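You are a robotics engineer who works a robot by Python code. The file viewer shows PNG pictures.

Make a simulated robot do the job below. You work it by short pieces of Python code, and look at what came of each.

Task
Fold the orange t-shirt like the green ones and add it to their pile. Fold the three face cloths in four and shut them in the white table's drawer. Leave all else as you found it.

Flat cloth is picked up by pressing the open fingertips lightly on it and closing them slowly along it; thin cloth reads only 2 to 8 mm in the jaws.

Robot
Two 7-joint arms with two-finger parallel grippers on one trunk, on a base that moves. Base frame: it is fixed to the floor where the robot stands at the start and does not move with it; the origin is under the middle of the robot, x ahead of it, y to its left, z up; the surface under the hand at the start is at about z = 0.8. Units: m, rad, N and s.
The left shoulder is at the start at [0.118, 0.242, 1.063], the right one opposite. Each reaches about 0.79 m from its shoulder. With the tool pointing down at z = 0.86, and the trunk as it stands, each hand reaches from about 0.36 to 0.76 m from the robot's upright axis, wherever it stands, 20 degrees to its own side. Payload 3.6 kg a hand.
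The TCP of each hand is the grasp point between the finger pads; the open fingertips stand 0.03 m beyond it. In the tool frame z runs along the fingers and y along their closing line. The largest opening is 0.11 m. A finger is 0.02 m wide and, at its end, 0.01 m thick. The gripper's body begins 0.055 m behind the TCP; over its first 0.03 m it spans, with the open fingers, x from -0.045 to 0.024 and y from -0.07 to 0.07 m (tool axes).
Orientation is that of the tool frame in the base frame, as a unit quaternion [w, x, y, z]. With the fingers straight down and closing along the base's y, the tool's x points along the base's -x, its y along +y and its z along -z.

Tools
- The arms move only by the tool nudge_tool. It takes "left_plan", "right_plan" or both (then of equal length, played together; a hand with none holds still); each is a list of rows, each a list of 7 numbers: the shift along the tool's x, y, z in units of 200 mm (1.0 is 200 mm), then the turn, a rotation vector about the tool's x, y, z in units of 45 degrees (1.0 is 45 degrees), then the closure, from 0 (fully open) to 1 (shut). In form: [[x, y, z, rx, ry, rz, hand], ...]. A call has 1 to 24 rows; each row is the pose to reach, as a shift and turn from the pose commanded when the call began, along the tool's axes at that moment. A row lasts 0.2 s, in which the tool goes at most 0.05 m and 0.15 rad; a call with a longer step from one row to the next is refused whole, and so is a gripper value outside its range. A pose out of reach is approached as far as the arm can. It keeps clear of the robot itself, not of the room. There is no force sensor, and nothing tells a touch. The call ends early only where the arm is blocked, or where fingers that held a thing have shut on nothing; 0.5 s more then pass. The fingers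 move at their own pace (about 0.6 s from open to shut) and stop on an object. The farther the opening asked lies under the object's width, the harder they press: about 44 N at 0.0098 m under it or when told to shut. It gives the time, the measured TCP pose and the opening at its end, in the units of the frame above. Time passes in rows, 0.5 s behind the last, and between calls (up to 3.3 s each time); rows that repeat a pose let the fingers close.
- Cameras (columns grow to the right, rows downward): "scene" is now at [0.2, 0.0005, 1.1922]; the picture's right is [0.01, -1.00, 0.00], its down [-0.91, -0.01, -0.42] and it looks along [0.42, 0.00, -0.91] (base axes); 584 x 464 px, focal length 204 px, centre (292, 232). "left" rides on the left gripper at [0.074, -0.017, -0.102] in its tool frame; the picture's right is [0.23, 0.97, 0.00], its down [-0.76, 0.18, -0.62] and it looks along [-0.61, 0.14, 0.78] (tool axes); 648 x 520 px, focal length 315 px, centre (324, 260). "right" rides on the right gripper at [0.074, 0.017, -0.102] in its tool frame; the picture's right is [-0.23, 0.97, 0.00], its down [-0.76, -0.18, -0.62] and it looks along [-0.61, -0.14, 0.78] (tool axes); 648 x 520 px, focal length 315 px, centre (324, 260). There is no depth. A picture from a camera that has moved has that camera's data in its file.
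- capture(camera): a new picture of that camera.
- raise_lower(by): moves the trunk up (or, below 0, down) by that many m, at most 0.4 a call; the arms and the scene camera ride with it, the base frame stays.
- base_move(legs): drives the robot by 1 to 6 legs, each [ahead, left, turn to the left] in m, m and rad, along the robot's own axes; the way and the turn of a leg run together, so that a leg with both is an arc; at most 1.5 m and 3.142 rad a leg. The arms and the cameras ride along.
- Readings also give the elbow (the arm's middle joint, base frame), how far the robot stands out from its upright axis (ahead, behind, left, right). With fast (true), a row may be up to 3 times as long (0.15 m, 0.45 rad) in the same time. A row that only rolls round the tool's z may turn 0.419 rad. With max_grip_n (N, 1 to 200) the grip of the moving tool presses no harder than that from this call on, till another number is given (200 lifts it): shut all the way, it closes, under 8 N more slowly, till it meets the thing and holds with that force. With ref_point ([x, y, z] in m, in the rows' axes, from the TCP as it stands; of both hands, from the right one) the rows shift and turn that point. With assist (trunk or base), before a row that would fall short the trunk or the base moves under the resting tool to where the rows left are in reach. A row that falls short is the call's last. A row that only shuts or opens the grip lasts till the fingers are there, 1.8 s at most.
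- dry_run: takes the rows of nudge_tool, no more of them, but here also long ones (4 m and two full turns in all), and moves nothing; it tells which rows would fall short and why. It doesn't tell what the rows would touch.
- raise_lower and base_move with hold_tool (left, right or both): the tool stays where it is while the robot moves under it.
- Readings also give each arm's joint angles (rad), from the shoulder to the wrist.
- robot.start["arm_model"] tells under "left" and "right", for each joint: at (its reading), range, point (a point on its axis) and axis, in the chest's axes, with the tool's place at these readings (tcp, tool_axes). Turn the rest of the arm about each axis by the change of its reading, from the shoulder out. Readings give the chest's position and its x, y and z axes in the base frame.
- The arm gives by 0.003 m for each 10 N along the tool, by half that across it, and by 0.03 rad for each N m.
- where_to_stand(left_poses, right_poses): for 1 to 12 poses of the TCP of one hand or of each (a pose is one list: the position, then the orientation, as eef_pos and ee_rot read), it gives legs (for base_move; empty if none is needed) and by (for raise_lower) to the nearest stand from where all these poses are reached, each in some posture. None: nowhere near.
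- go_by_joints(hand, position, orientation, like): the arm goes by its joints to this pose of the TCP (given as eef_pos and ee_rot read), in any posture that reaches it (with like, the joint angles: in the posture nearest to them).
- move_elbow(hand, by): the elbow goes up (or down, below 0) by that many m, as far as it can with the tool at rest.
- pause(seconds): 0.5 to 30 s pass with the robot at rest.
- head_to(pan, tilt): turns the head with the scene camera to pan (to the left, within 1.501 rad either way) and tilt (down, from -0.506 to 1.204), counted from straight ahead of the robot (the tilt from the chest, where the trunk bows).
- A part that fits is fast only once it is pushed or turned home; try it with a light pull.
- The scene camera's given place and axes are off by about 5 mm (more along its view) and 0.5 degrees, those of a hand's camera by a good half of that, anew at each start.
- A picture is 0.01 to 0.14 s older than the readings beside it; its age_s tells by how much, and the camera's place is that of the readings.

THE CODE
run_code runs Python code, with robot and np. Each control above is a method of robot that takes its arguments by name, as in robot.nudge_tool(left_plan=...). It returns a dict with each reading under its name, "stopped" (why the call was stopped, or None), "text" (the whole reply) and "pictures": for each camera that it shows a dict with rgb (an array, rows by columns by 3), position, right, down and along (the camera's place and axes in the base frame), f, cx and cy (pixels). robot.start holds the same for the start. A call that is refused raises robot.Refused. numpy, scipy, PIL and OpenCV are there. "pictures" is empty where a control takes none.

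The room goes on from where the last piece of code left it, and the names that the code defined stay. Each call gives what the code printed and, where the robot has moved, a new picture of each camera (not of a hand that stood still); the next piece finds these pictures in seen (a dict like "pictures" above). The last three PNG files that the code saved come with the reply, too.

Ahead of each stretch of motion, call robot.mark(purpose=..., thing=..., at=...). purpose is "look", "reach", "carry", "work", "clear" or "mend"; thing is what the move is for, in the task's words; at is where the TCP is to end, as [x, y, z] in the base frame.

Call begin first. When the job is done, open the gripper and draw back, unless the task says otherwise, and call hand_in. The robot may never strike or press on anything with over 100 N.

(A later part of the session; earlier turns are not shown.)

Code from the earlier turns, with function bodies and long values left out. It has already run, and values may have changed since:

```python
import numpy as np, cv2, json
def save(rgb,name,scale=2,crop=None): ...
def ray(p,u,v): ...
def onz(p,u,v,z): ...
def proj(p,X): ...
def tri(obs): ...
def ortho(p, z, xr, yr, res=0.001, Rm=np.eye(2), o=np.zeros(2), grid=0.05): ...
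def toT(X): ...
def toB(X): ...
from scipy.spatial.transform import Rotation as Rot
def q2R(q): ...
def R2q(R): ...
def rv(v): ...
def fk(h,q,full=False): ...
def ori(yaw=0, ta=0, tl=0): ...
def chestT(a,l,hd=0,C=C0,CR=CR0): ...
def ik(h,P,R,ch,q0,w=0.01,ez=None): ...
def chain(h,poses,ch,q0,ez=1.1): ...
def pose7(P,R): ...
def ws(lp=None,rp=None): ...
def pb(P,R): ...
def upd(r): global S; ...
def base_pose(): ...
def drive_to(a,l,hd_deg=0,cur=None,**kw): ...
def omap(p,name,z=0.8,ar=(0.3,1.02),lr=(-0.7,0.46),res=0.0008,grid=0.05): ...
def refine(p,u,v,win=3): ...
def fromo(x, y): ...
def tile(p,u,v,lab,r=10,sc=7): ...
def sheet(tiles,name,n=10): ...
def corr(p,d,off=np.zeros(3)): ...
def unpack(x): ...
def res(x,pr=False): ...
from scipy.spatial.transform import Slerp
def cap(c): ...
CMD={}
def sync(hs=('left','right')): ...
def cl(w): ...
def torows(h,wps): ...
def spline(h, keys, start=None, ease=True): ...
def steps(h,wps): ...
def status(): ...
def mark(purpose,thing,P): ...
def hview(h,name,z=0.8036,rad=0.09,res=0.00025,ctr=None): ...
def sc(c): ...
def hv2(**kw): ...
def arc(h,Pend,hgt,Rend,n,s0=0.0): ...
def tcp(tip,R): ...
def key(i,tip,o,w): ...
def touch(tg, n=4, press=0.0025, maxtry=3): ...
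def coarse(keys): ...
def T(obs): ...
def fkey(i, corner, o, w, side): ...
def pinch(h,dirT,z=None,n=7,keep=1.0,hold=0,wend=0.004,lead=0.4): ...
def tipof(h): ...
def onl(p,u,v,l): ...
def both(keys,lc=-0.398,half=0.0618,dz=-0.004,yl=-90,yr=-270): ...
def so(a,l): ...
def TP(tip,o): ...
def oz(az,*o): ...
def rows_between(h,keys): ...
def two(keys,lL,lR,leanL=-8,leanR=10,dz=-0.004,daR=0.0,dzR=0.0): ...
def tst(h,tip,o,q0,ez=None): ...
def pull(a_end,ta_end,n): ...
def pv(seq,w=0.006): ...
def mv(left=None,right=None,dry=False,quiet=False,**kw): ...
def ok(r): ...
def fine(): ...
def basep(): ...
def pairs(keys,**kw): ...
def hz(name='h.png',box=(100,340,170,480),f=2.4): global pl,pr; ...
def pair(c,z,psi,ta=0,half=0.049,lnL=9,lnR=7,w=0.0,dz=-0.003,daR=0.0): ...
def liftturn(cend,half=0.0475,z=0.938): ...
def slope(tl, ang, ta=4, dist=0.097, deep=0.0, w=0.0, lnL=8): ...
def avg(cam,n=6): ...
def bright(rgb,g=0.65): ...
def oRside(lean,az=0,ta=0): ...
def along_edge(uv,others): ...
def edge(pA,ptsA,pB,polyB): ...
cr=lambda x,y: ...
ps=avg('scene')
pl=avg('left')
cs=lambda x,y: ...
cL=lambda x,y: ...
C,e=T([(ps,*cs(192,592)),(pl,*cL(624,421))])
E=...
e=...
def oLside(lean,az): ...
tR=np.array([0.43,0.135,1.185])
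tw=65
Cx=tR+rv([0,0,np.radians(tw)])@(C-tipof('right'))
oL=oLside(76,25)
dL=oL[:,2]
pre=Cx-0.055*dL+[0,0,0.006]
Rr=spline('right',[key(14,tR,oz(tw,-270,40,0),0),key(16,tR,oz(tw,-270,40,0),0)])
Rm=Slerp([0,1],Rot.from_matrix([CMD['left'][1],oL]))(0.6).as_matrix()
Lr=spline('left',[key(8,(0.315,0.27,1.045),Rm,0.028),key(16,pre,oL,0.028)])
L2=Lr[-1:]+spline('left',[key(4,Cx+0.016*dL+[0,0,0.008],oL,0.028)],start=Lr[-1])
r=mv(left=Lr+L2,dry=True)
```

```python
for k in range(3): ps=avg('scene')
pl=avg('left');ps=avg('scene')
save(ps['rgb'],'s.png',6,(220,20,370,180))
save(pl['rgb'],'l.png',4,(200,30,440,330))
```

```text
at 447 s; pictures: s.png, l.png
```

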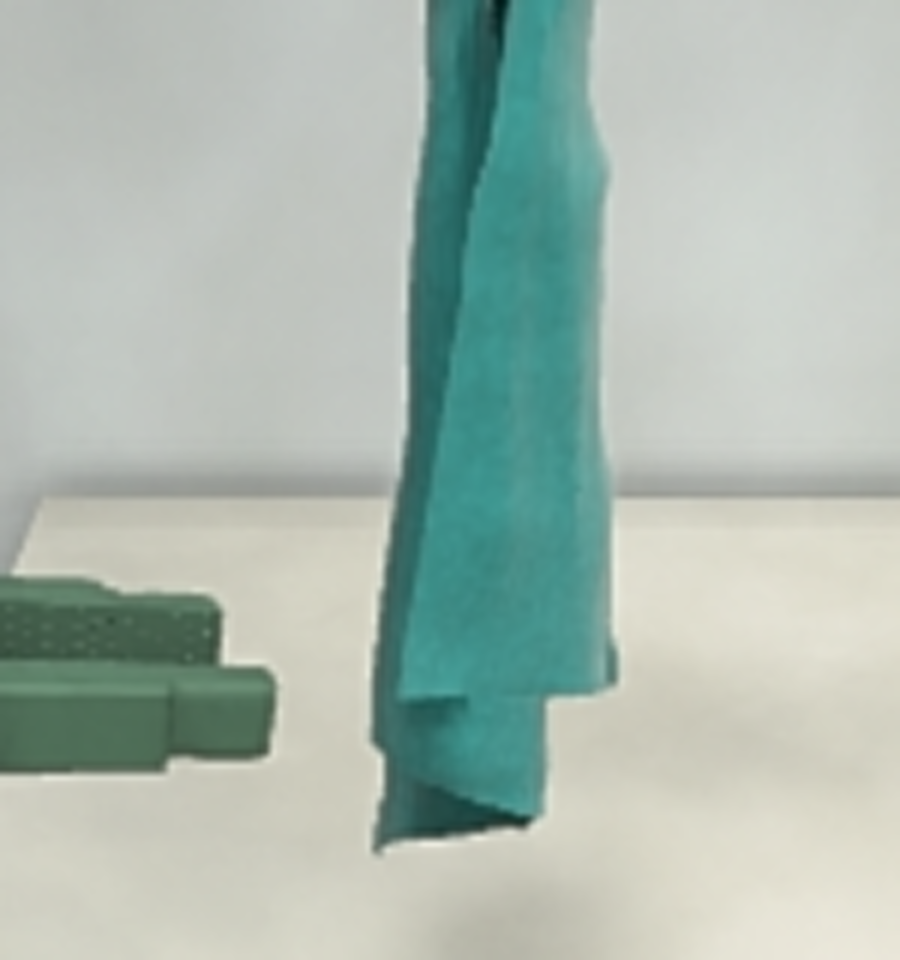

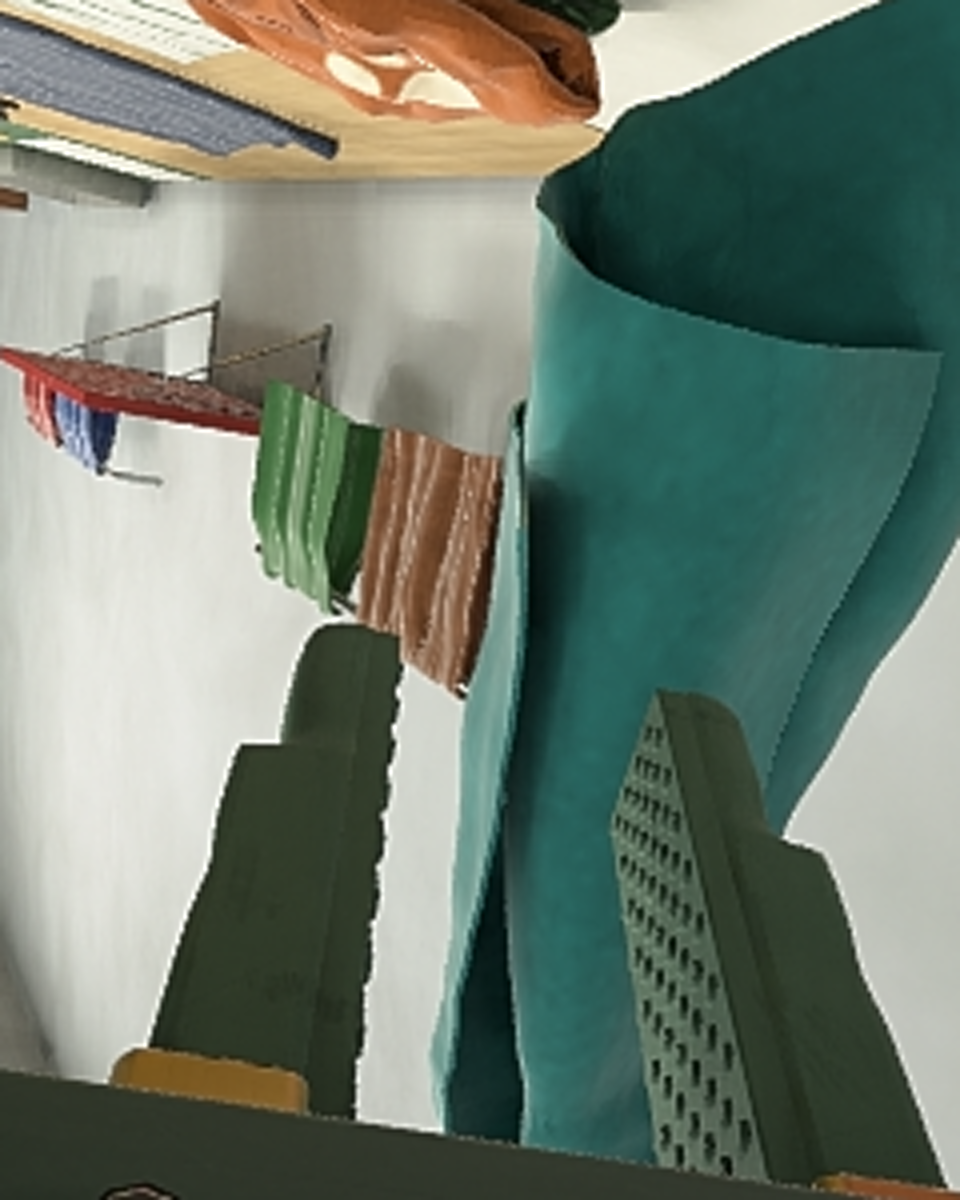

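```python
ps=avg('scene');pl=avg('left');pr=avg('right')
cs=lambda x,y:(220+x/6,20+y/6); cL=lambda x,y:(200+x/4,30+y/4)
RL=CMD['left'][1];tl=tipof('left')
E=edge(ps,[cs(400,698),cs(404,660),cs(415,560),cs(430,450),cs(450,350)],pl,[cL(522,420),cL(526,560),cL(520,650),cL(505,800),cL(480,900),cL(455,1000),cL(440,1120)])
for X_,e in E: print(np.round(X_,4),round(e,2),np.round(RL.T@(X_-tl),4),proj(pl,toB(X_)))
print()
E=edge(ps,[cs(450,696),cs(500,695),cs(550,694),cs(600,690)],pl,[cL(526,600),cL(526,500),cL(522,420),cL(515,400)])
for X_,e in E: print(np.round(X_,4),round(e,2),np.round(RL.T@(X_-tl),4),proj(pl,toB(X_)))
print('inner wing lower edge')
E=edge(pl,[cL(540,205),cL(565,250),cL(600,280),cL(680,310),cL(780,335),cL(860,347),cL(940,352)],ps,[cs(545,815),cs(480,800),cs(420,780),cs(385,755),cs(372,740)])
for X_,e in E: print(np.round(X_,4),round(e,2),np.round(RL.T@(X_-tl),4),proj(ps,toB(X_)))
save(bright(ps['rgb']),'s.png',12,(270,100,335,170))
save(bright(pl['rgb']),'l.png',6,(280,60,450,260))
```

```text
[0.3411 0.1571 1.0082] 0.13 [0.0071 0.002  0.047 ] [331.393  161.7234]
[0.3441 0.1558 1.0175] 0.13 [-0.0026  0.0042  0.0471] [331.0978 178.0105]
[0.3498 0.1526 1.0415] 0.24 [-0.0271  0.008   0.0465] [327.8312 214.9774]
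[0.3536 0.1486 1.066 ] 0.14 [-0.0522  0.0098  0.0455] [321.9586 247.2459]
[0.3563 0.1439 1.0863] 0.09 [-0.0732  0.0102  0.0459] [316.2759 269.7454]

[0.3483 0.1427 1.0046] 0.18 [0.0066 0.0025 0.0635] [331.2568 152.4973]
[0.3542 0.1277 1.0016] 2.11 [0.0057 0.0015 0.0798] [328.874  144.7345]
[0.3533 0.1131 1.0024] 13.45 [ 0.0018 -0.0054  0.0921] [317.3874 142.0492]
[0.3524 0.0987 1.0041] 23.97 [-0.003  -0.0124  0.104 ] [306.7957 141.0077]
inner wing lower edge
[0.3531 0.1208 0.9647] 0.05 [ 0.0401 -0.0024  0.0943] [306.0214 154.6927]
[0.35   0.1364 0.9711] 0.04 [0.0376 0.0014 0.0778] [298.0056 152.6623]
[0.3507 0.1466 0.9744] 0.06 [0.0366 0.0064 0.0683] [292.6009 150.8715]
[0.358  0.1573 0.976 ] 0.05 [0.0366 0.0174 0.0616] [286.8936 147.8364]
[0.3699 0.1654 0.9761] 0.04 [0.037  0.0317 0.0593] [282.6906 144.1822]
[0.382  0.1687 0.975 ] 2.3 [0.0376 0.044  0.0616] [281.1267 141.2107]
[0.3945 0.1716 0.9729] 5.14 [0.039  0.0566 0.0647] [279.8322 138.6679]
at 447 s; pictures: s.png, l.png
```

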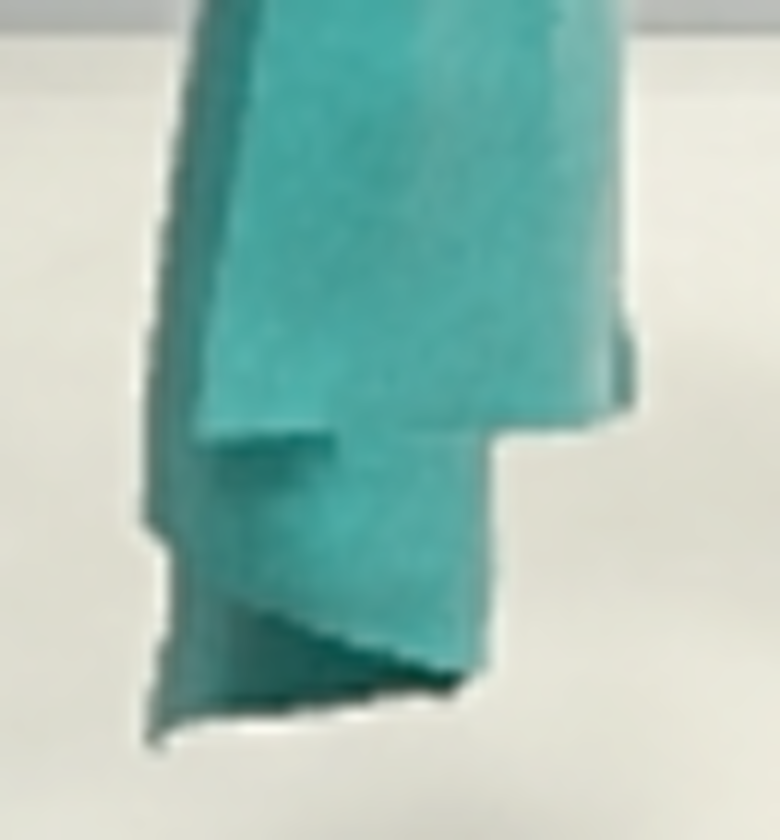

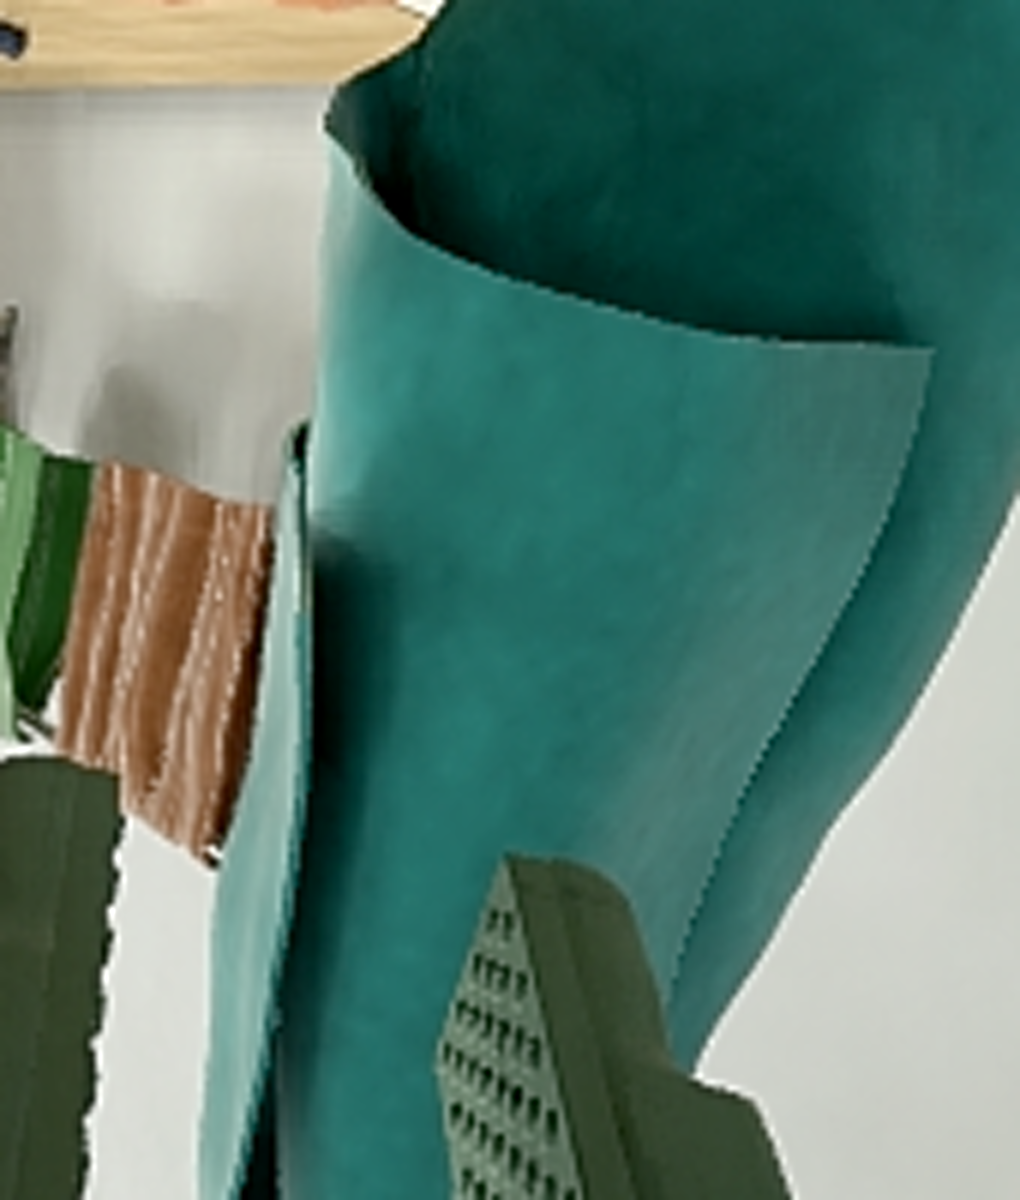

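```python
tg3=tl+RL@np.array([-0.002,0.0015,0.064])
Lr=spline('left',[key(3,tl+RL@np.array([-0.002,0.0015,0.038]),RL,0.022),key(6,tg3,RL,0.022)])
mv(left=Lr);status()
ps=avg('scene');pl=avg('left')
save(bright(ps['rgb']),'s.png',10,(255,90,335,170))
save(bright(pl['rgb']),'l.png',5,(240,100,440,320))
```

```text
left P [0.3364 0.1661 1.0208] dev mm [ 0.2 -0.2  0.7] rot dev [ 0.1 -0.  -0.2] w 0.0234 q [1.377, 0.691, -0.99, 2.087, 1.388, -0.759, 0.368] elb [0.15 0.58 0.96]
right P [0.4213 0.1181 1.2088] dev mm [-0.5  0.5  0.8] rot dev [-0.  -0.1  0.1] w 0.0017 q [2.325, 0.318, -1.381, 1.033, -1.635, 1.691, 0.782] elb [ 0.18 -0.16  1.21]
t 449.2 stopped None chest [-0.1073  0.1567  1.0682]
left P [0.3364 0.1661 1.0208] dev mm [ 0.2 -0.2  0.7] rot dev [ 0.1 -0.  -0.2] w 0.0234 q [1.377, 0.691, -0.99, 2.087, 1.388, -0.759, 0.368] elb [0.15 0.58 0.96]
right P [0.4213 0.1181 1.2088] dev mm [-0.5  0.5  0.8] rot dev [-0.  -0.1  0.1] w 0.0017 q [2.325, 0.318, -1.381, 1.033, -1.635, 1.691, 0.782] elb [ 0.18 -0.16  1.21]
t 449.2 stopped None chest [-0.1073  0.1567  1.0682]
at 450 s; pictures: scene, left, s.png, l.png
```

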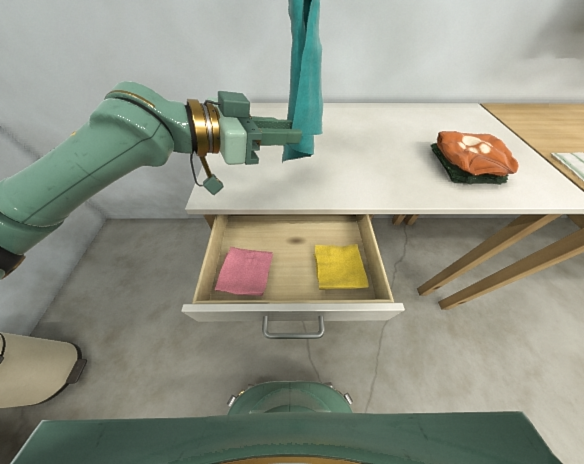

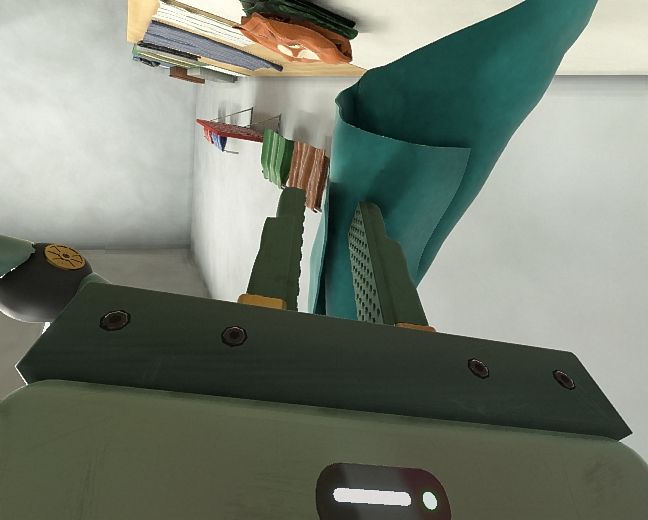

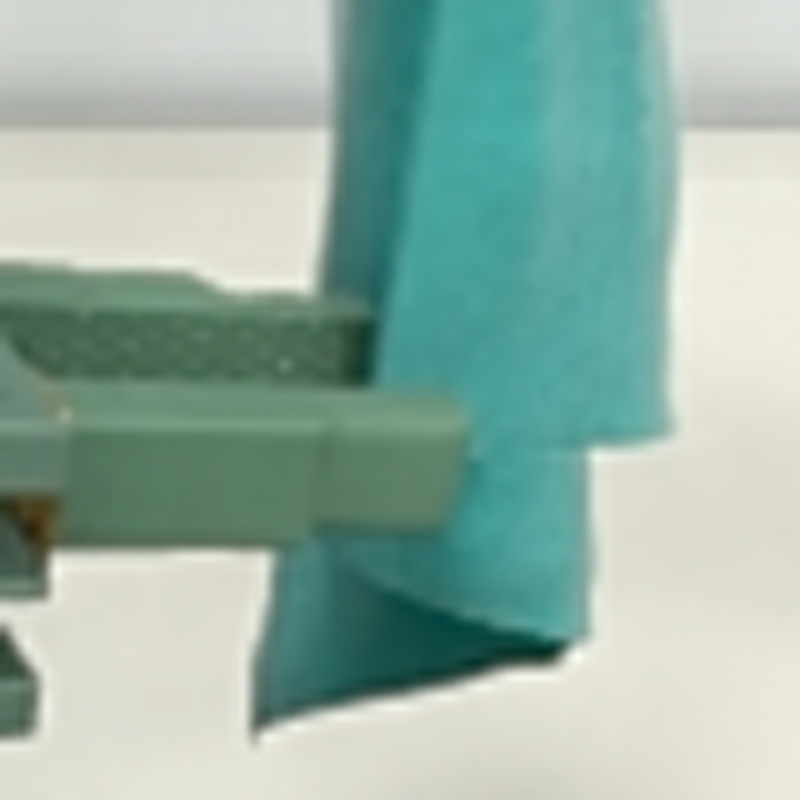

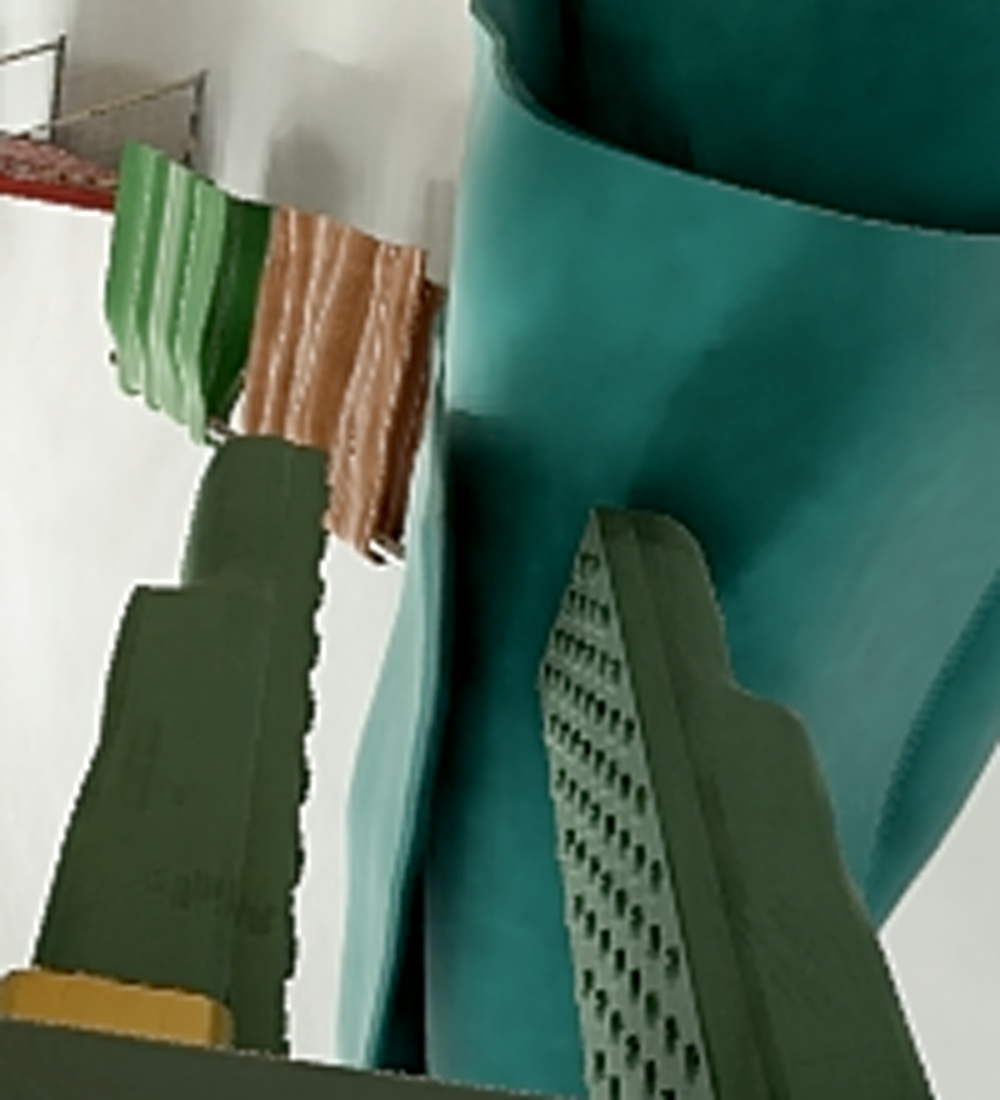

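```python
cs=lambda x,y:(255+x/10,90+y/10); cL=lambda x,y:(240+x/5,100+y/5)
tl=tipof('left')
E=edge(ps,[cs(373,380),cs(385,320),cs(400,230),cs(420,100)],pl,[cL(443,330),cL(443,500),cL(440,680),cL(425,800),cL(395,950),cL(370,1060)])
for X_,e in E: print(np.round(X_,4),round(e,2),np.round(RL.T@(X_-tl),4),proj(pl,toB(X_)))
E=edge(ps,[cs(470,452),cs(520,450),cs(580,447)],pl,[cL(443,330),cL(443,500),cL(440,680)])
for X_,e in E: print(np.round(X_,4),round(e,2),np.round(RL.T@(X_-tl),4),proj(pl,toB(X_)))
for yy in(-0.0117,0.0117):
  for xx in(-0.01,0.01):
    X_=tl+RL@np.array([xx,yy,0]);u=proj(ps,toB(X_));v=proj(pl,toB(X_));print(xx,yy,(u-[255,90])*10,(v-[240,100])*5)
```

```text
[0.3472 0.1474 1.0193] 0.17 [-0.0044  0.002  -0.0086] [328.1557 233.0795]
[0.3495 0.1454 1.028 ] 0.2 [-0.0136  0.0032 -0.0081] [326.2356 248.6832]
[0.352  0.1431 1.041 ] 0.17 [-0.0269  0.0046 -0.0082] [322.8028 270.1144]
[0.3547 0.1403 1.0588] 0.04 [-0.0451  0.0058 -0.0089] [317.5167 296.7059]
[0.353  0.1301 1.0034] 0.09 [ 0.0065 -0.      0.0127] [328.5834 189.5415]
[0.3545 0.1212 1.003 ] 5.66 [ 0.0049 -0.0024  0.0213] [322.9432 183.955 ]
[0.3539 0.1107 1.0038] 16.07 [ 0.0018 -0.0074  0.0301] [312.5326 180.2053]
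-0.01 -0.0117 [462.4123 386.2961] [287.7108 636.8022]
0.01 -0.0117 [432.5549 504.7335] [326.6061 450.0098]
-0.01 0.0117 [399.9111 321.0374] [522.4845 680.8208]
0.01 0.0117 [373.5788 438.1329] [580.357 502.18 ]
at 450 s; pictures: none, as the robot has not moved
```

```python
P,R,g=CMD['left']
mv(left=[(P+R@np.array([0,y,z]),R,cl(w)) for y,z,w in[(-0.001,0,0.017),(-0.002,0.001,0.012),(-0.002,0.003,0.007),(-0.002,0.004,0.0),(-0.002,0.004,0.0)]]);status()
ps=avg('scene');pl=avg('left')
save(bright(ps['rgb']),'s.png',10,(255,90,335,170))
save(bright(pl['rgb']),'l.png',5,(240,100,440,320))
```

```text
left P [0.3355 0.1624 1.02  ] dev mm [-0.6  0.5  0.9] rot dev [ 0.1  0.2 -0.2] w 0.0017 q [1.375, 0.679, -0.993, 2.086, 1.374, -0.763, 0.382] elb [0.15 0.58 0.96]
right P [0.4213 0.1181 1.2088] dev mm [-0.5  0.5  0.8] rot dev [-0.  -0.1  0.1] w 0.0017 q [2.325, 0.318, -1.381, 1.033, -1.635, 1.691, 0.782] elb [ 0.18 -0.16  1.21]
t 451.8 stopped None chest [-0.1073  0.1567  1.0682]
left P [0.3355 0.1624 1.02  ] dev mm [-0.6  0.5  0.9] rot dev [ 0.1  0.2 -0.2] w 0.0017 q [1.375, 0.679, -0.993, 2.086, 1.374, -0.763, 0.382] elb [0.15 0.58 0.96]
right P [0.4213 0.1181 1.2088] dev mm [-0.5  0.5  0.8] rot dev [-0.  -0.1  0.1] w 0.0017 q [2.325, 0.318, -1.381, 1.033, -1.635, 1.691, 0.782] elb [ 0.18 -0.16  1.21]
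t 451.8 stopped None chest [-0.1073  0.1567  1.0682]
at 452 s; pictures: scene, left, s.png, l.png
```

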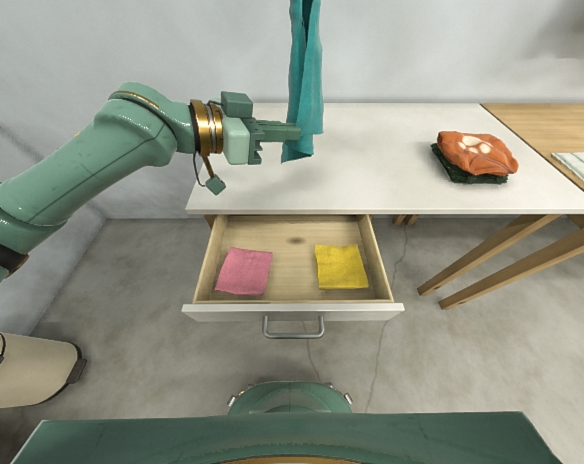

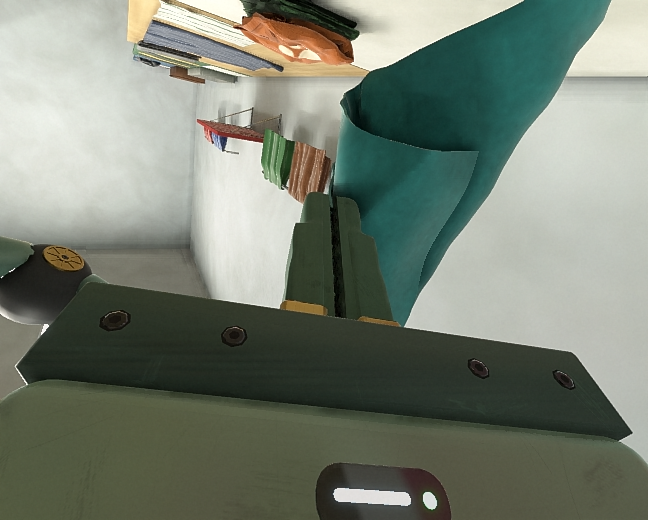

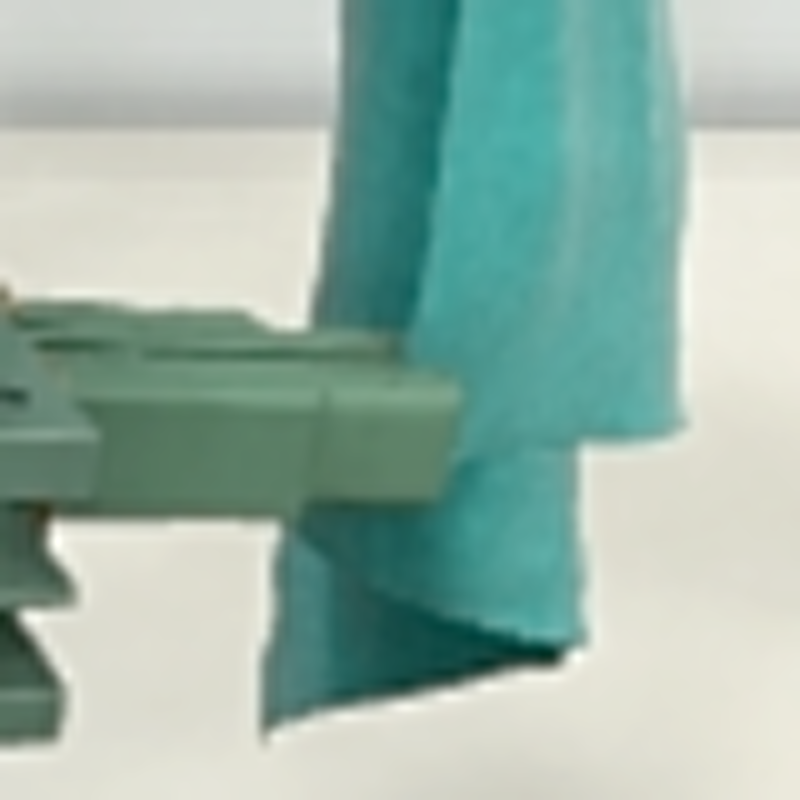

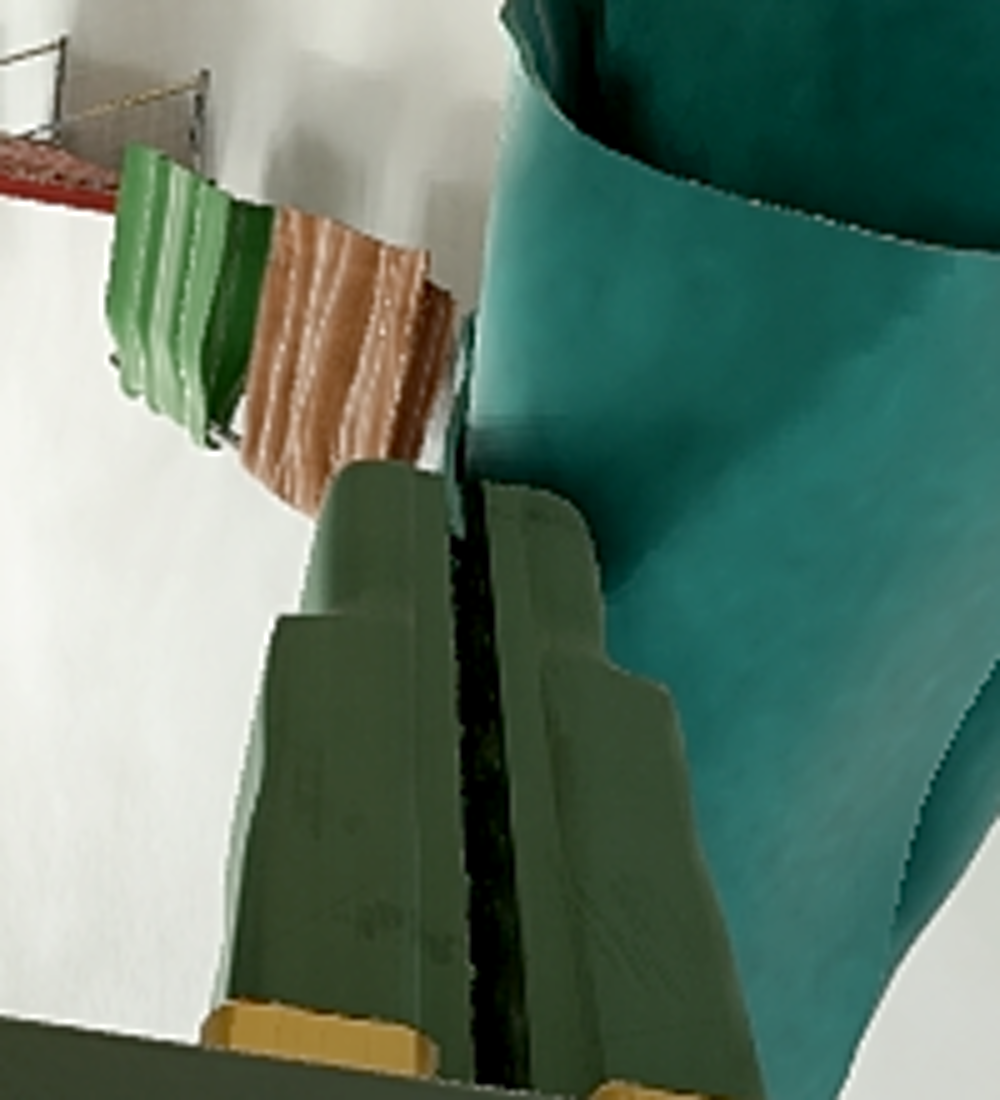

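```python
tl,tr=tipof('left'),tipof('right');c0=(tl+tr)/2;v0=tr-tl
c1=np.array([0.375,0.15,1.085]);v1=np.array([0.003,-0.212,-0.003])
RL0,RR0=CMD['left'][1],CMD['right'][1];RL1,RR1=ori(-90,18,-10),ori(-270,18,14)
def slv(a,b,s):
    na,nb=np.linalg.norm(a),np.linalg.norm(b);ua,ub=a/na,b/nb;w=np.arccos(ua@ub)
    return (np.sin((1-s)*w)*ua+np.sin(s*w)*ub)/np.sin(w)
KL=[];KR=[]
for i,s,n in[(4,0.16,0.19),(8,0.42,0.188),(12,0.70,0.192),(16,0.92,0.202),(19,1.0,0.212)]:
    c=c0+(c1-c0)*s;v=slv(v0,v1,s)*n
    KL.append(key(i,c-v/2,Slerp([0,1],Rot.from_matrix([RL0,RL1]))(s).as_matrix(),0))
    KR.append(key(i,c+v/2,Slerp([0,1],Rot.from_matrix([RR0,RR1]))(s).as_matrix(),0))
Lr,Rr=spline('left',KL),spline('right',KR)
r=mv(left=Lr,right=Rr,dry=True);print(r['text'][:500])
if r['text'].count('every row is in reach')>=1 and 'short' not in r['text']:
    mark('work','teal face cloth: spread it',Lr[-1][0])
    mv(left=Lr,right=Rr);status()
    ps=avg('scene');save(bright(ps['rgb']),'s.png',4,(170,0,430,220))
```

```text
left 19 max step [0.011 0.083]
right 19 max step [0.011 0.079]
every row is in reach
every row is in reach
left P [0.364  0.261  1.1146] dev mm [-0.3 -0.1  0. ] rot dev [-0.3  0.1  0.2] w 0.0017 q [2.244, 0.508, -1.379, 1.56, 2.398, -2.023, 0.216] elb [0.17 0.52 1.18]
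right P [0.3667 0.0372 1.1116] dev mm [-0.7  0.3  0.4] rot dev [ 0.2 -0.2  0. ] w 0.0017 q [2.33, 0.592, -1.524, 1.593, -1.874, 1.806, 2.063] elb [ 0.15 -0.24  1.19]
t 456.0 stopped None chest [-0.1074  0.1565  1.0682]
left P [0.364  0.261  1.1146] dev mm [-0.3 -0.1  0. ] rot dev [-0.3  0.1  0.2] w 0.0017 q [2.244, 0.508, -1.379, 1.56, 2.398, -2.023, 0.216] elb [0.17 0.52 1.18]
right P [0.3667 0.0372 1.1116] dev mm [-0.7  0.3  0.4] rot dev [ 0.2 -0.2  0. ] w 0.0017 q [2.33, 0.592, -1.524, 1.593, -1.874, 1.806, 2.063] elb [ 0.15 -0.24  1.19]
t 456.0 stopped None chest [-0.1074  0.1565  1.0682]
at 456 s; pictures: scene, right, left, s.png
```

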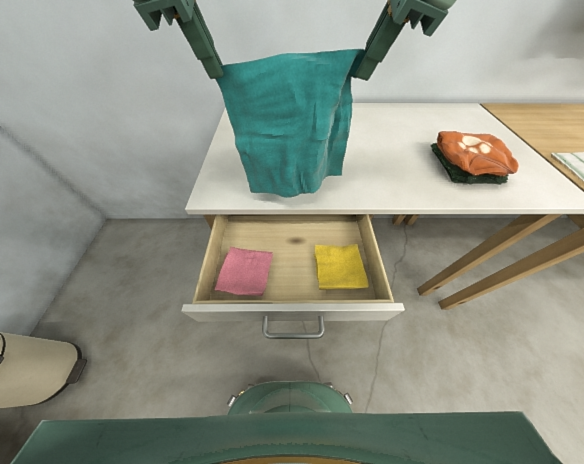

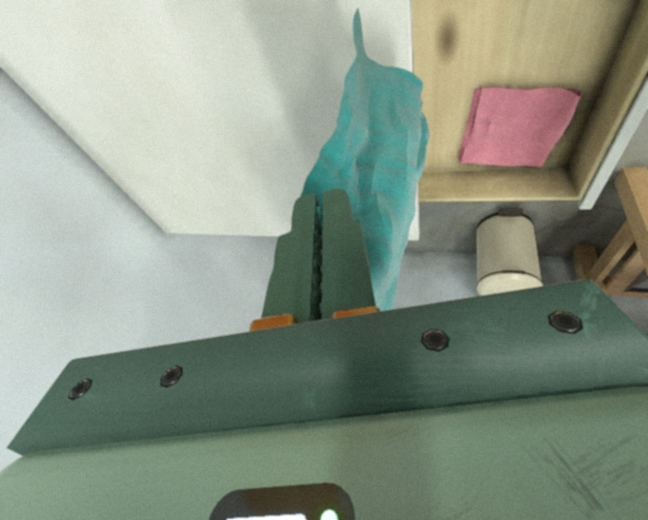

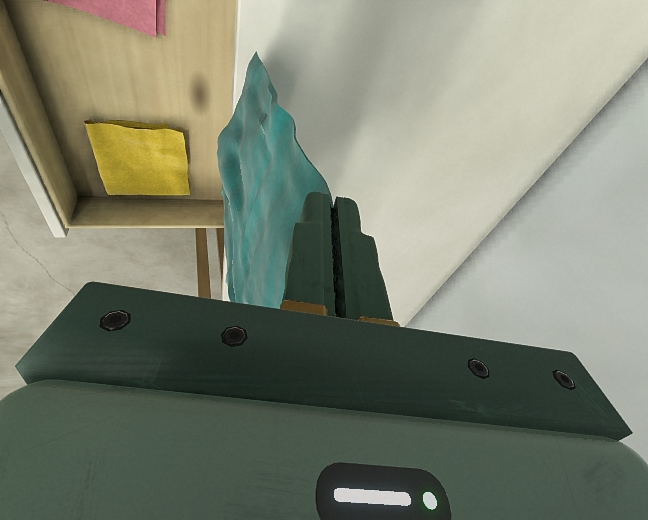

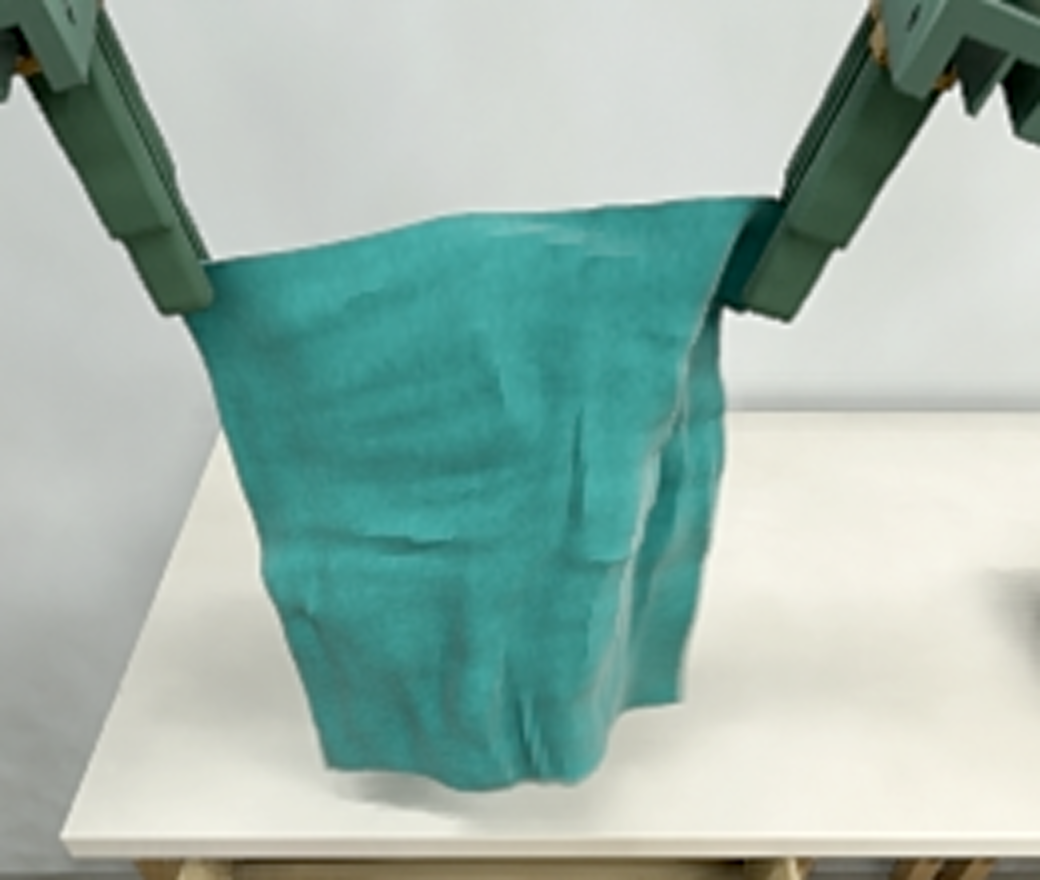

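```python
ps=avg('scene');pl=avg('left');pr=avg('right')
save(bright(ps['rgb']),'s.png',4,(170,0,430,220))
save(np.hstack([pl['rgb'][0:320,180:400],pr['rgb'][0:320,260:480]]),'l.png',2.5)
for lam in(0,-10,-18,-25):
    Rr=spline('right',[key(8,(0.378,0.04,1.07),ori(-270,14,lam),0)])
    print(lam,mv(right=Rr,dry=True)['text'][:200])
```

```text
right 8 max step [0.002 0.032]
every row is in reach
0 every row is in reach
right 8 max step [0.003 0.053]
every row is in reach
-10 every row is in reach
right 8 max step [0.003 0.07 ]
every row is in reach
-18 every row is in reach
right 8 max step [0.004 0.085]
every row is in reach
-25 every row is in reach
at 458 s; pictures: scene, s.png, l.png
```

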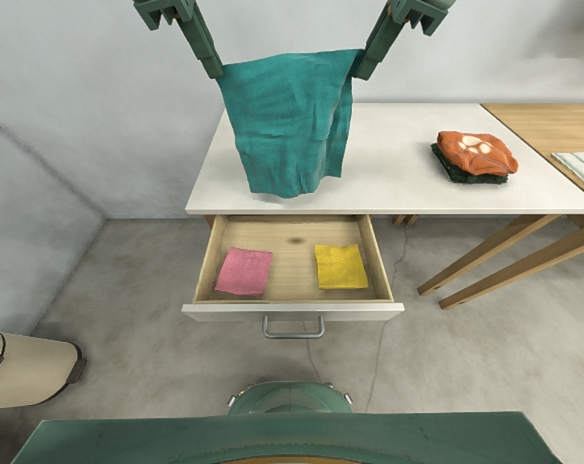

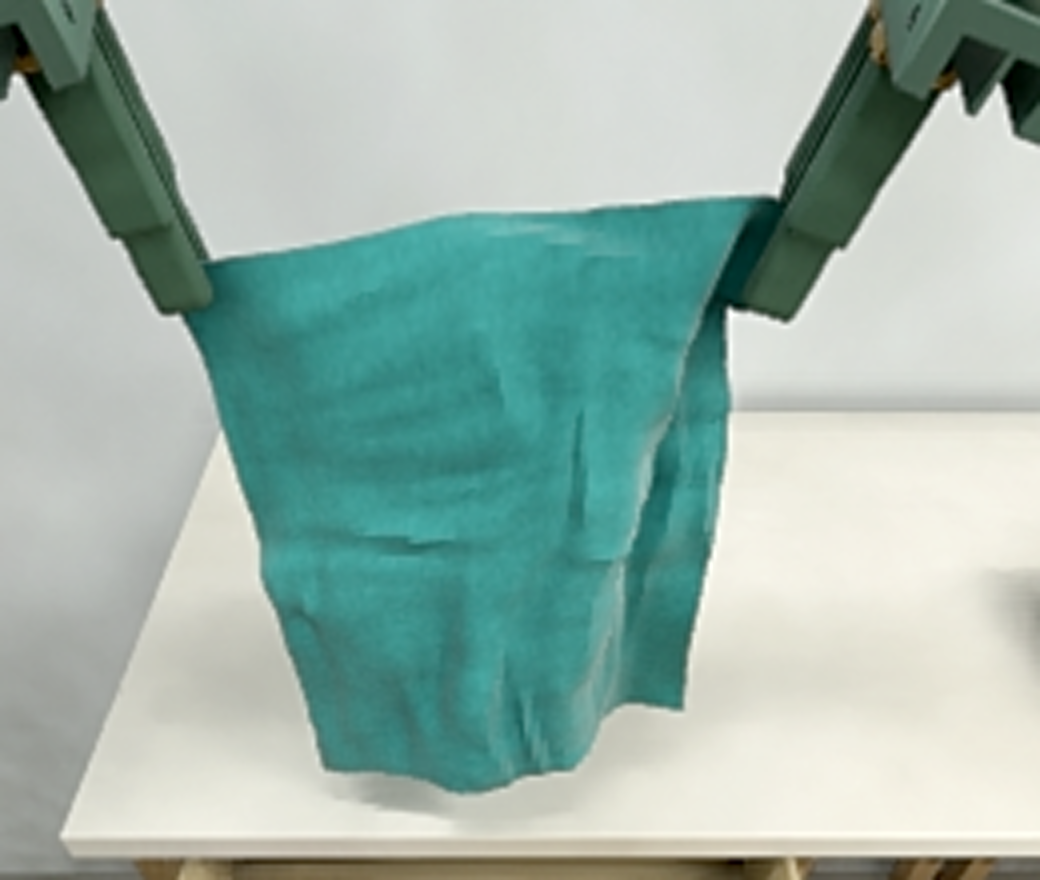

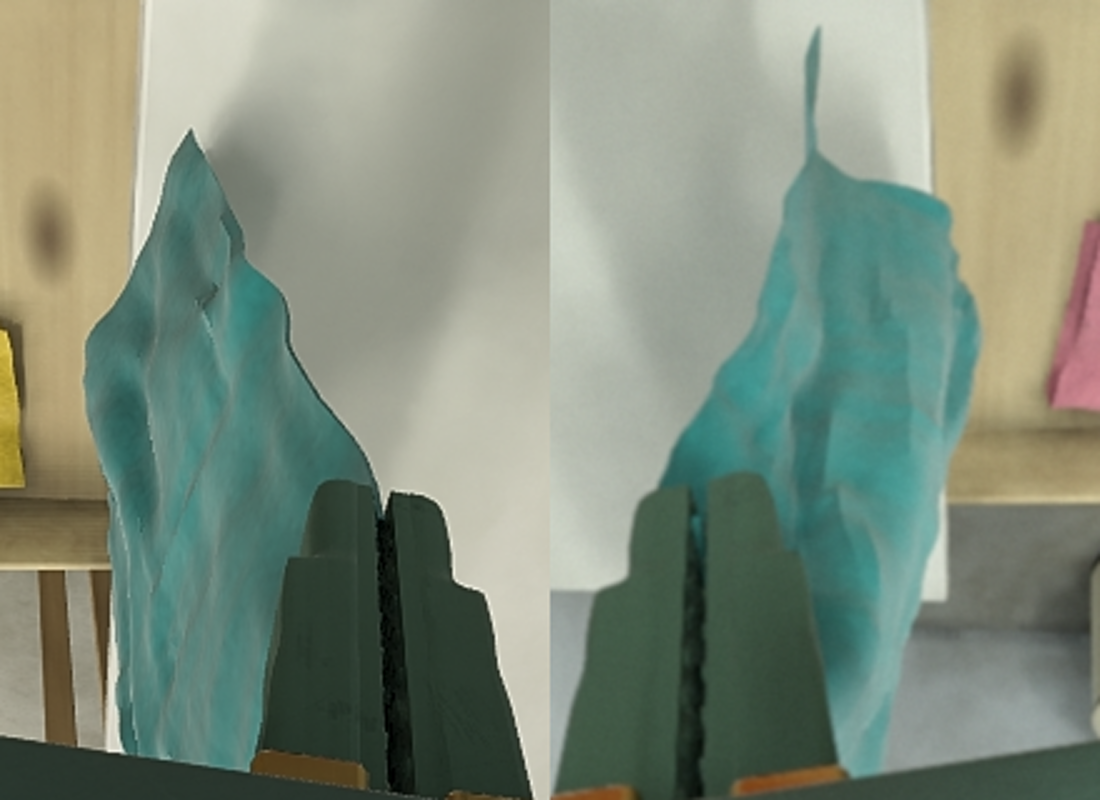

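```python
BL,e=T([(ps,170+324/4,769/4),(pl,180+191/2.5,129/2.5)]);print(BL,e,np.linalg.norm(BL-tipof('left')))
BR,e=T([(ps,170+684/4,710/4),(pr,260+(820-550)/2.5,25/2.5)]);print(BR,e,np.linalg.norm(BR-tipof('right')))
off=-0.088
def drape(keys,lL,lR,lnL,lnR,off=0,dzR=-0.014,daR=0.003,start=(None,None)):
    # keys: i,a,z,ta,w,azR
    L=spline('left',[key(i,(a+off,lL,z),(-90,ta,lnL),w) for i,a,z,ta,w,az in keys],start=start[0])
    R=spline('right',[key(i,(a+off+daR+0.011*np.sin(np.radians(ta)),lR,z-0.003+(dzR+0.003)*np.cos(np.radians(ta))),oz(az,-270,ta,lnR),w) for i,a,z,ta,w,az in keys],start=start[1])
    return L,R
for lnR in(-22,-12):
  for az in(0,15):
    K=[(3,0.378,1.058,14,0,0),(5,0.39,1.025,12,0,0),(8,0.465,0.955,12,0,0),(12,0.585,0.875,14,0,0),(15,0.535,0.898,22,0,az/3),(18,0.462,0.877,32,0,az*2/3),(22,0.40,0.816,42,0,az)]
    L_,R_=drape(K,0.26,0.036,-6,lnR,off)
    print(lnR,az,mv(left=L_,right=R_,dry=True)['text'][:700])
```

```text
[0.3746 0.2447 0.849 ] [array([ 0.8, -0.6]), array([-1.2, -2.8])] 0.23775151368873865
[0.3908 0.0313 0.8787] [array([-0.2, -0.2]), array([ 0.4, -1.1])] 0.20570679041630255
left 22 max step [0.047 0.058]
right 22 max step [0.047 0.21 ]
every row is in reach
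-22 0 every row is in reach
left 22 max step [0.047 0.058]
right 22 max step [0.047 0.21 ]
right hand would fall short: row 22 (row 22: joint 5, 7 at its end (1 is at the shoulder); short by 0.004 m and 0.017 rad; another posture of the arm reaches the last pose; with assist the robot looks for a place from which the rows are in reach)
-22 15 right hand would fall short: row 22 (row 22: joint 5, 7 at its end (1 is at the shoulder); short by 0.004 m and 0.017 rad; another posture of the arm reaches the last pose; with assist the robot looks for a place from which the rows are in reach)
left 22 max step [0.047 0.058]
right 22 max step [0.047 0.153]
right hand would fall short: row 22 (row 22: joint 5, 7 at its end (1 is at the shoulder); short by 0.006 m and 0.017 rad; another posture of the arm reaches the last pose; with assist the robot looks for a place from which the rows are in reach)
-12 0 right hand would fall short: row 22 (row 22: joint 5, 7 at its end (1 is at the shoulder); short by 0.006 m and 0.017 rad; another posture of the arm reaches the last pose; with assist the robot looks for a place from which the rows are in reach)
left 22 max step [0.047 0.058]
right 22 max step [0.047 0.153]
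right hand would fall short: row 22 (row 22: joint 5, 7 at its end (1 is at the shoulder); short by 0.008 m and 0.035 rad; another posture of the arm reaches the last pose; with assist the robot looks for a place from which the rows are in reach)
-12 15 right hand would fall short: row 22 (row 22: joint 5, 7 at its end (1 is at the shoulder); short by 0.008 m and 0.035 rad; another posture of the arm reaches the last pose; with assist the robot looks for a place from which the rows are in reach)
at 458 s; pictures: scene
```

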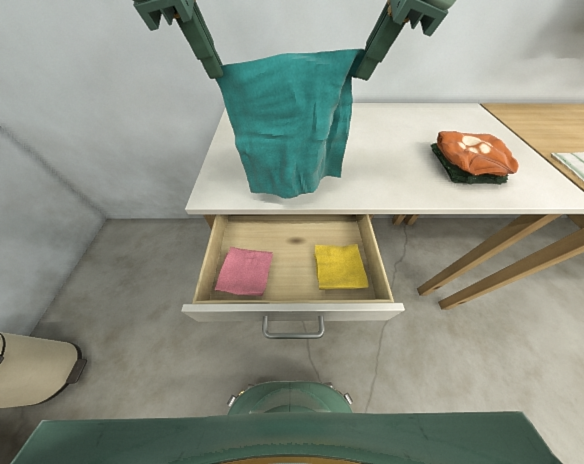

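```python
for off in(-0.075,-0.068):
    K=[(3,0.378,1.058,14,0,0),(5,0.39,1.025,12,0,0),(8,0.465,0.955,12,0,0),(12,0.585,0.875,14,0,0),(15,0.535,0.898,22,0,0),(18,0.462,0.877,32,0,0),(22,0.40,0.816,42,0,0)]
    L_,R_=drape(K,0.26,0.036,-6,-22,off)
    print(off,mv(left=L_,right=R_,dry=True)['text'][:400])
L_,R_=drape([(9,0.378,1.068,14,0,0)],0.26,0.038,-5,-22)
r=mv(left=L_,right=R_,dry=True)
if ok(r):
    mark('work','teal face cloth: spread it',L_[-1][0])
    mv(left=L_,right=R_);status()
    ps=avg('scene');save(bright(ps['rgb']),'s.png',4,(170,0,430,220))
```

```text
left 22 max step [0.047 0.058]
right 22 max step [0.047 0.21 ]
every row is in reach
-0.075 every row is in reach
left 22 max step [0.047 0.058]
right 22 max step [0.047 0.21 ]
every row is in reach
-0.068 every row is in reach
left 9 max step [0.003 0.012]
right 9 max step [0.005 0.07 ]
every row is in reach
left P [0.3705 0.2627 1.0977] dev mm [-0.2  0.1  0.7] rot dev [-0.2 -0.1 -0.1] w 0.0017 q [2.253, 0.456, -1.447, 1.485, 2.459, -2.098, 0.213] elb [0.18 0.51 1.18]
right P [0.3764 0.0494 1.0819] dev mm [-0.2  0.3  0.6] rot dev [-0.2 -0.1  0.1] w 0.0017 q [2.515, 0.183, -1.941, 1.356, -2.04, 2.145, 1.833] elb [ 0.16 -0.12  1.25]
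t 459.9 stopped None chest [-0.1073  0.1568  1.0682]
left P [0.3705 0.2627 1.0977] dev mm [-0.2  0.1  0.7] rot dev [-0.2 -0.1 -0.1] w 0.0017 q [2.253, 0.456, -1.447, 1.485, 2.459, -2.098, 0.213] elb [0.18 0.51 1.18]
right P [0.3764 0.0494 1.0819] dev mm [-0.2  0.3  0.6] rot dev [-0.2 -0.1  0.1] w 0.0017 q [2.515, 0.183, -1.941, 1.356, -2.04, 2.145, 1.833] elb [ 0.16 -0.12  1.25]
t 459.9 stopped None chest [-0.1073  0.1568  1.0682]
at 460 s; pictures: scene, right, left, s.png
```

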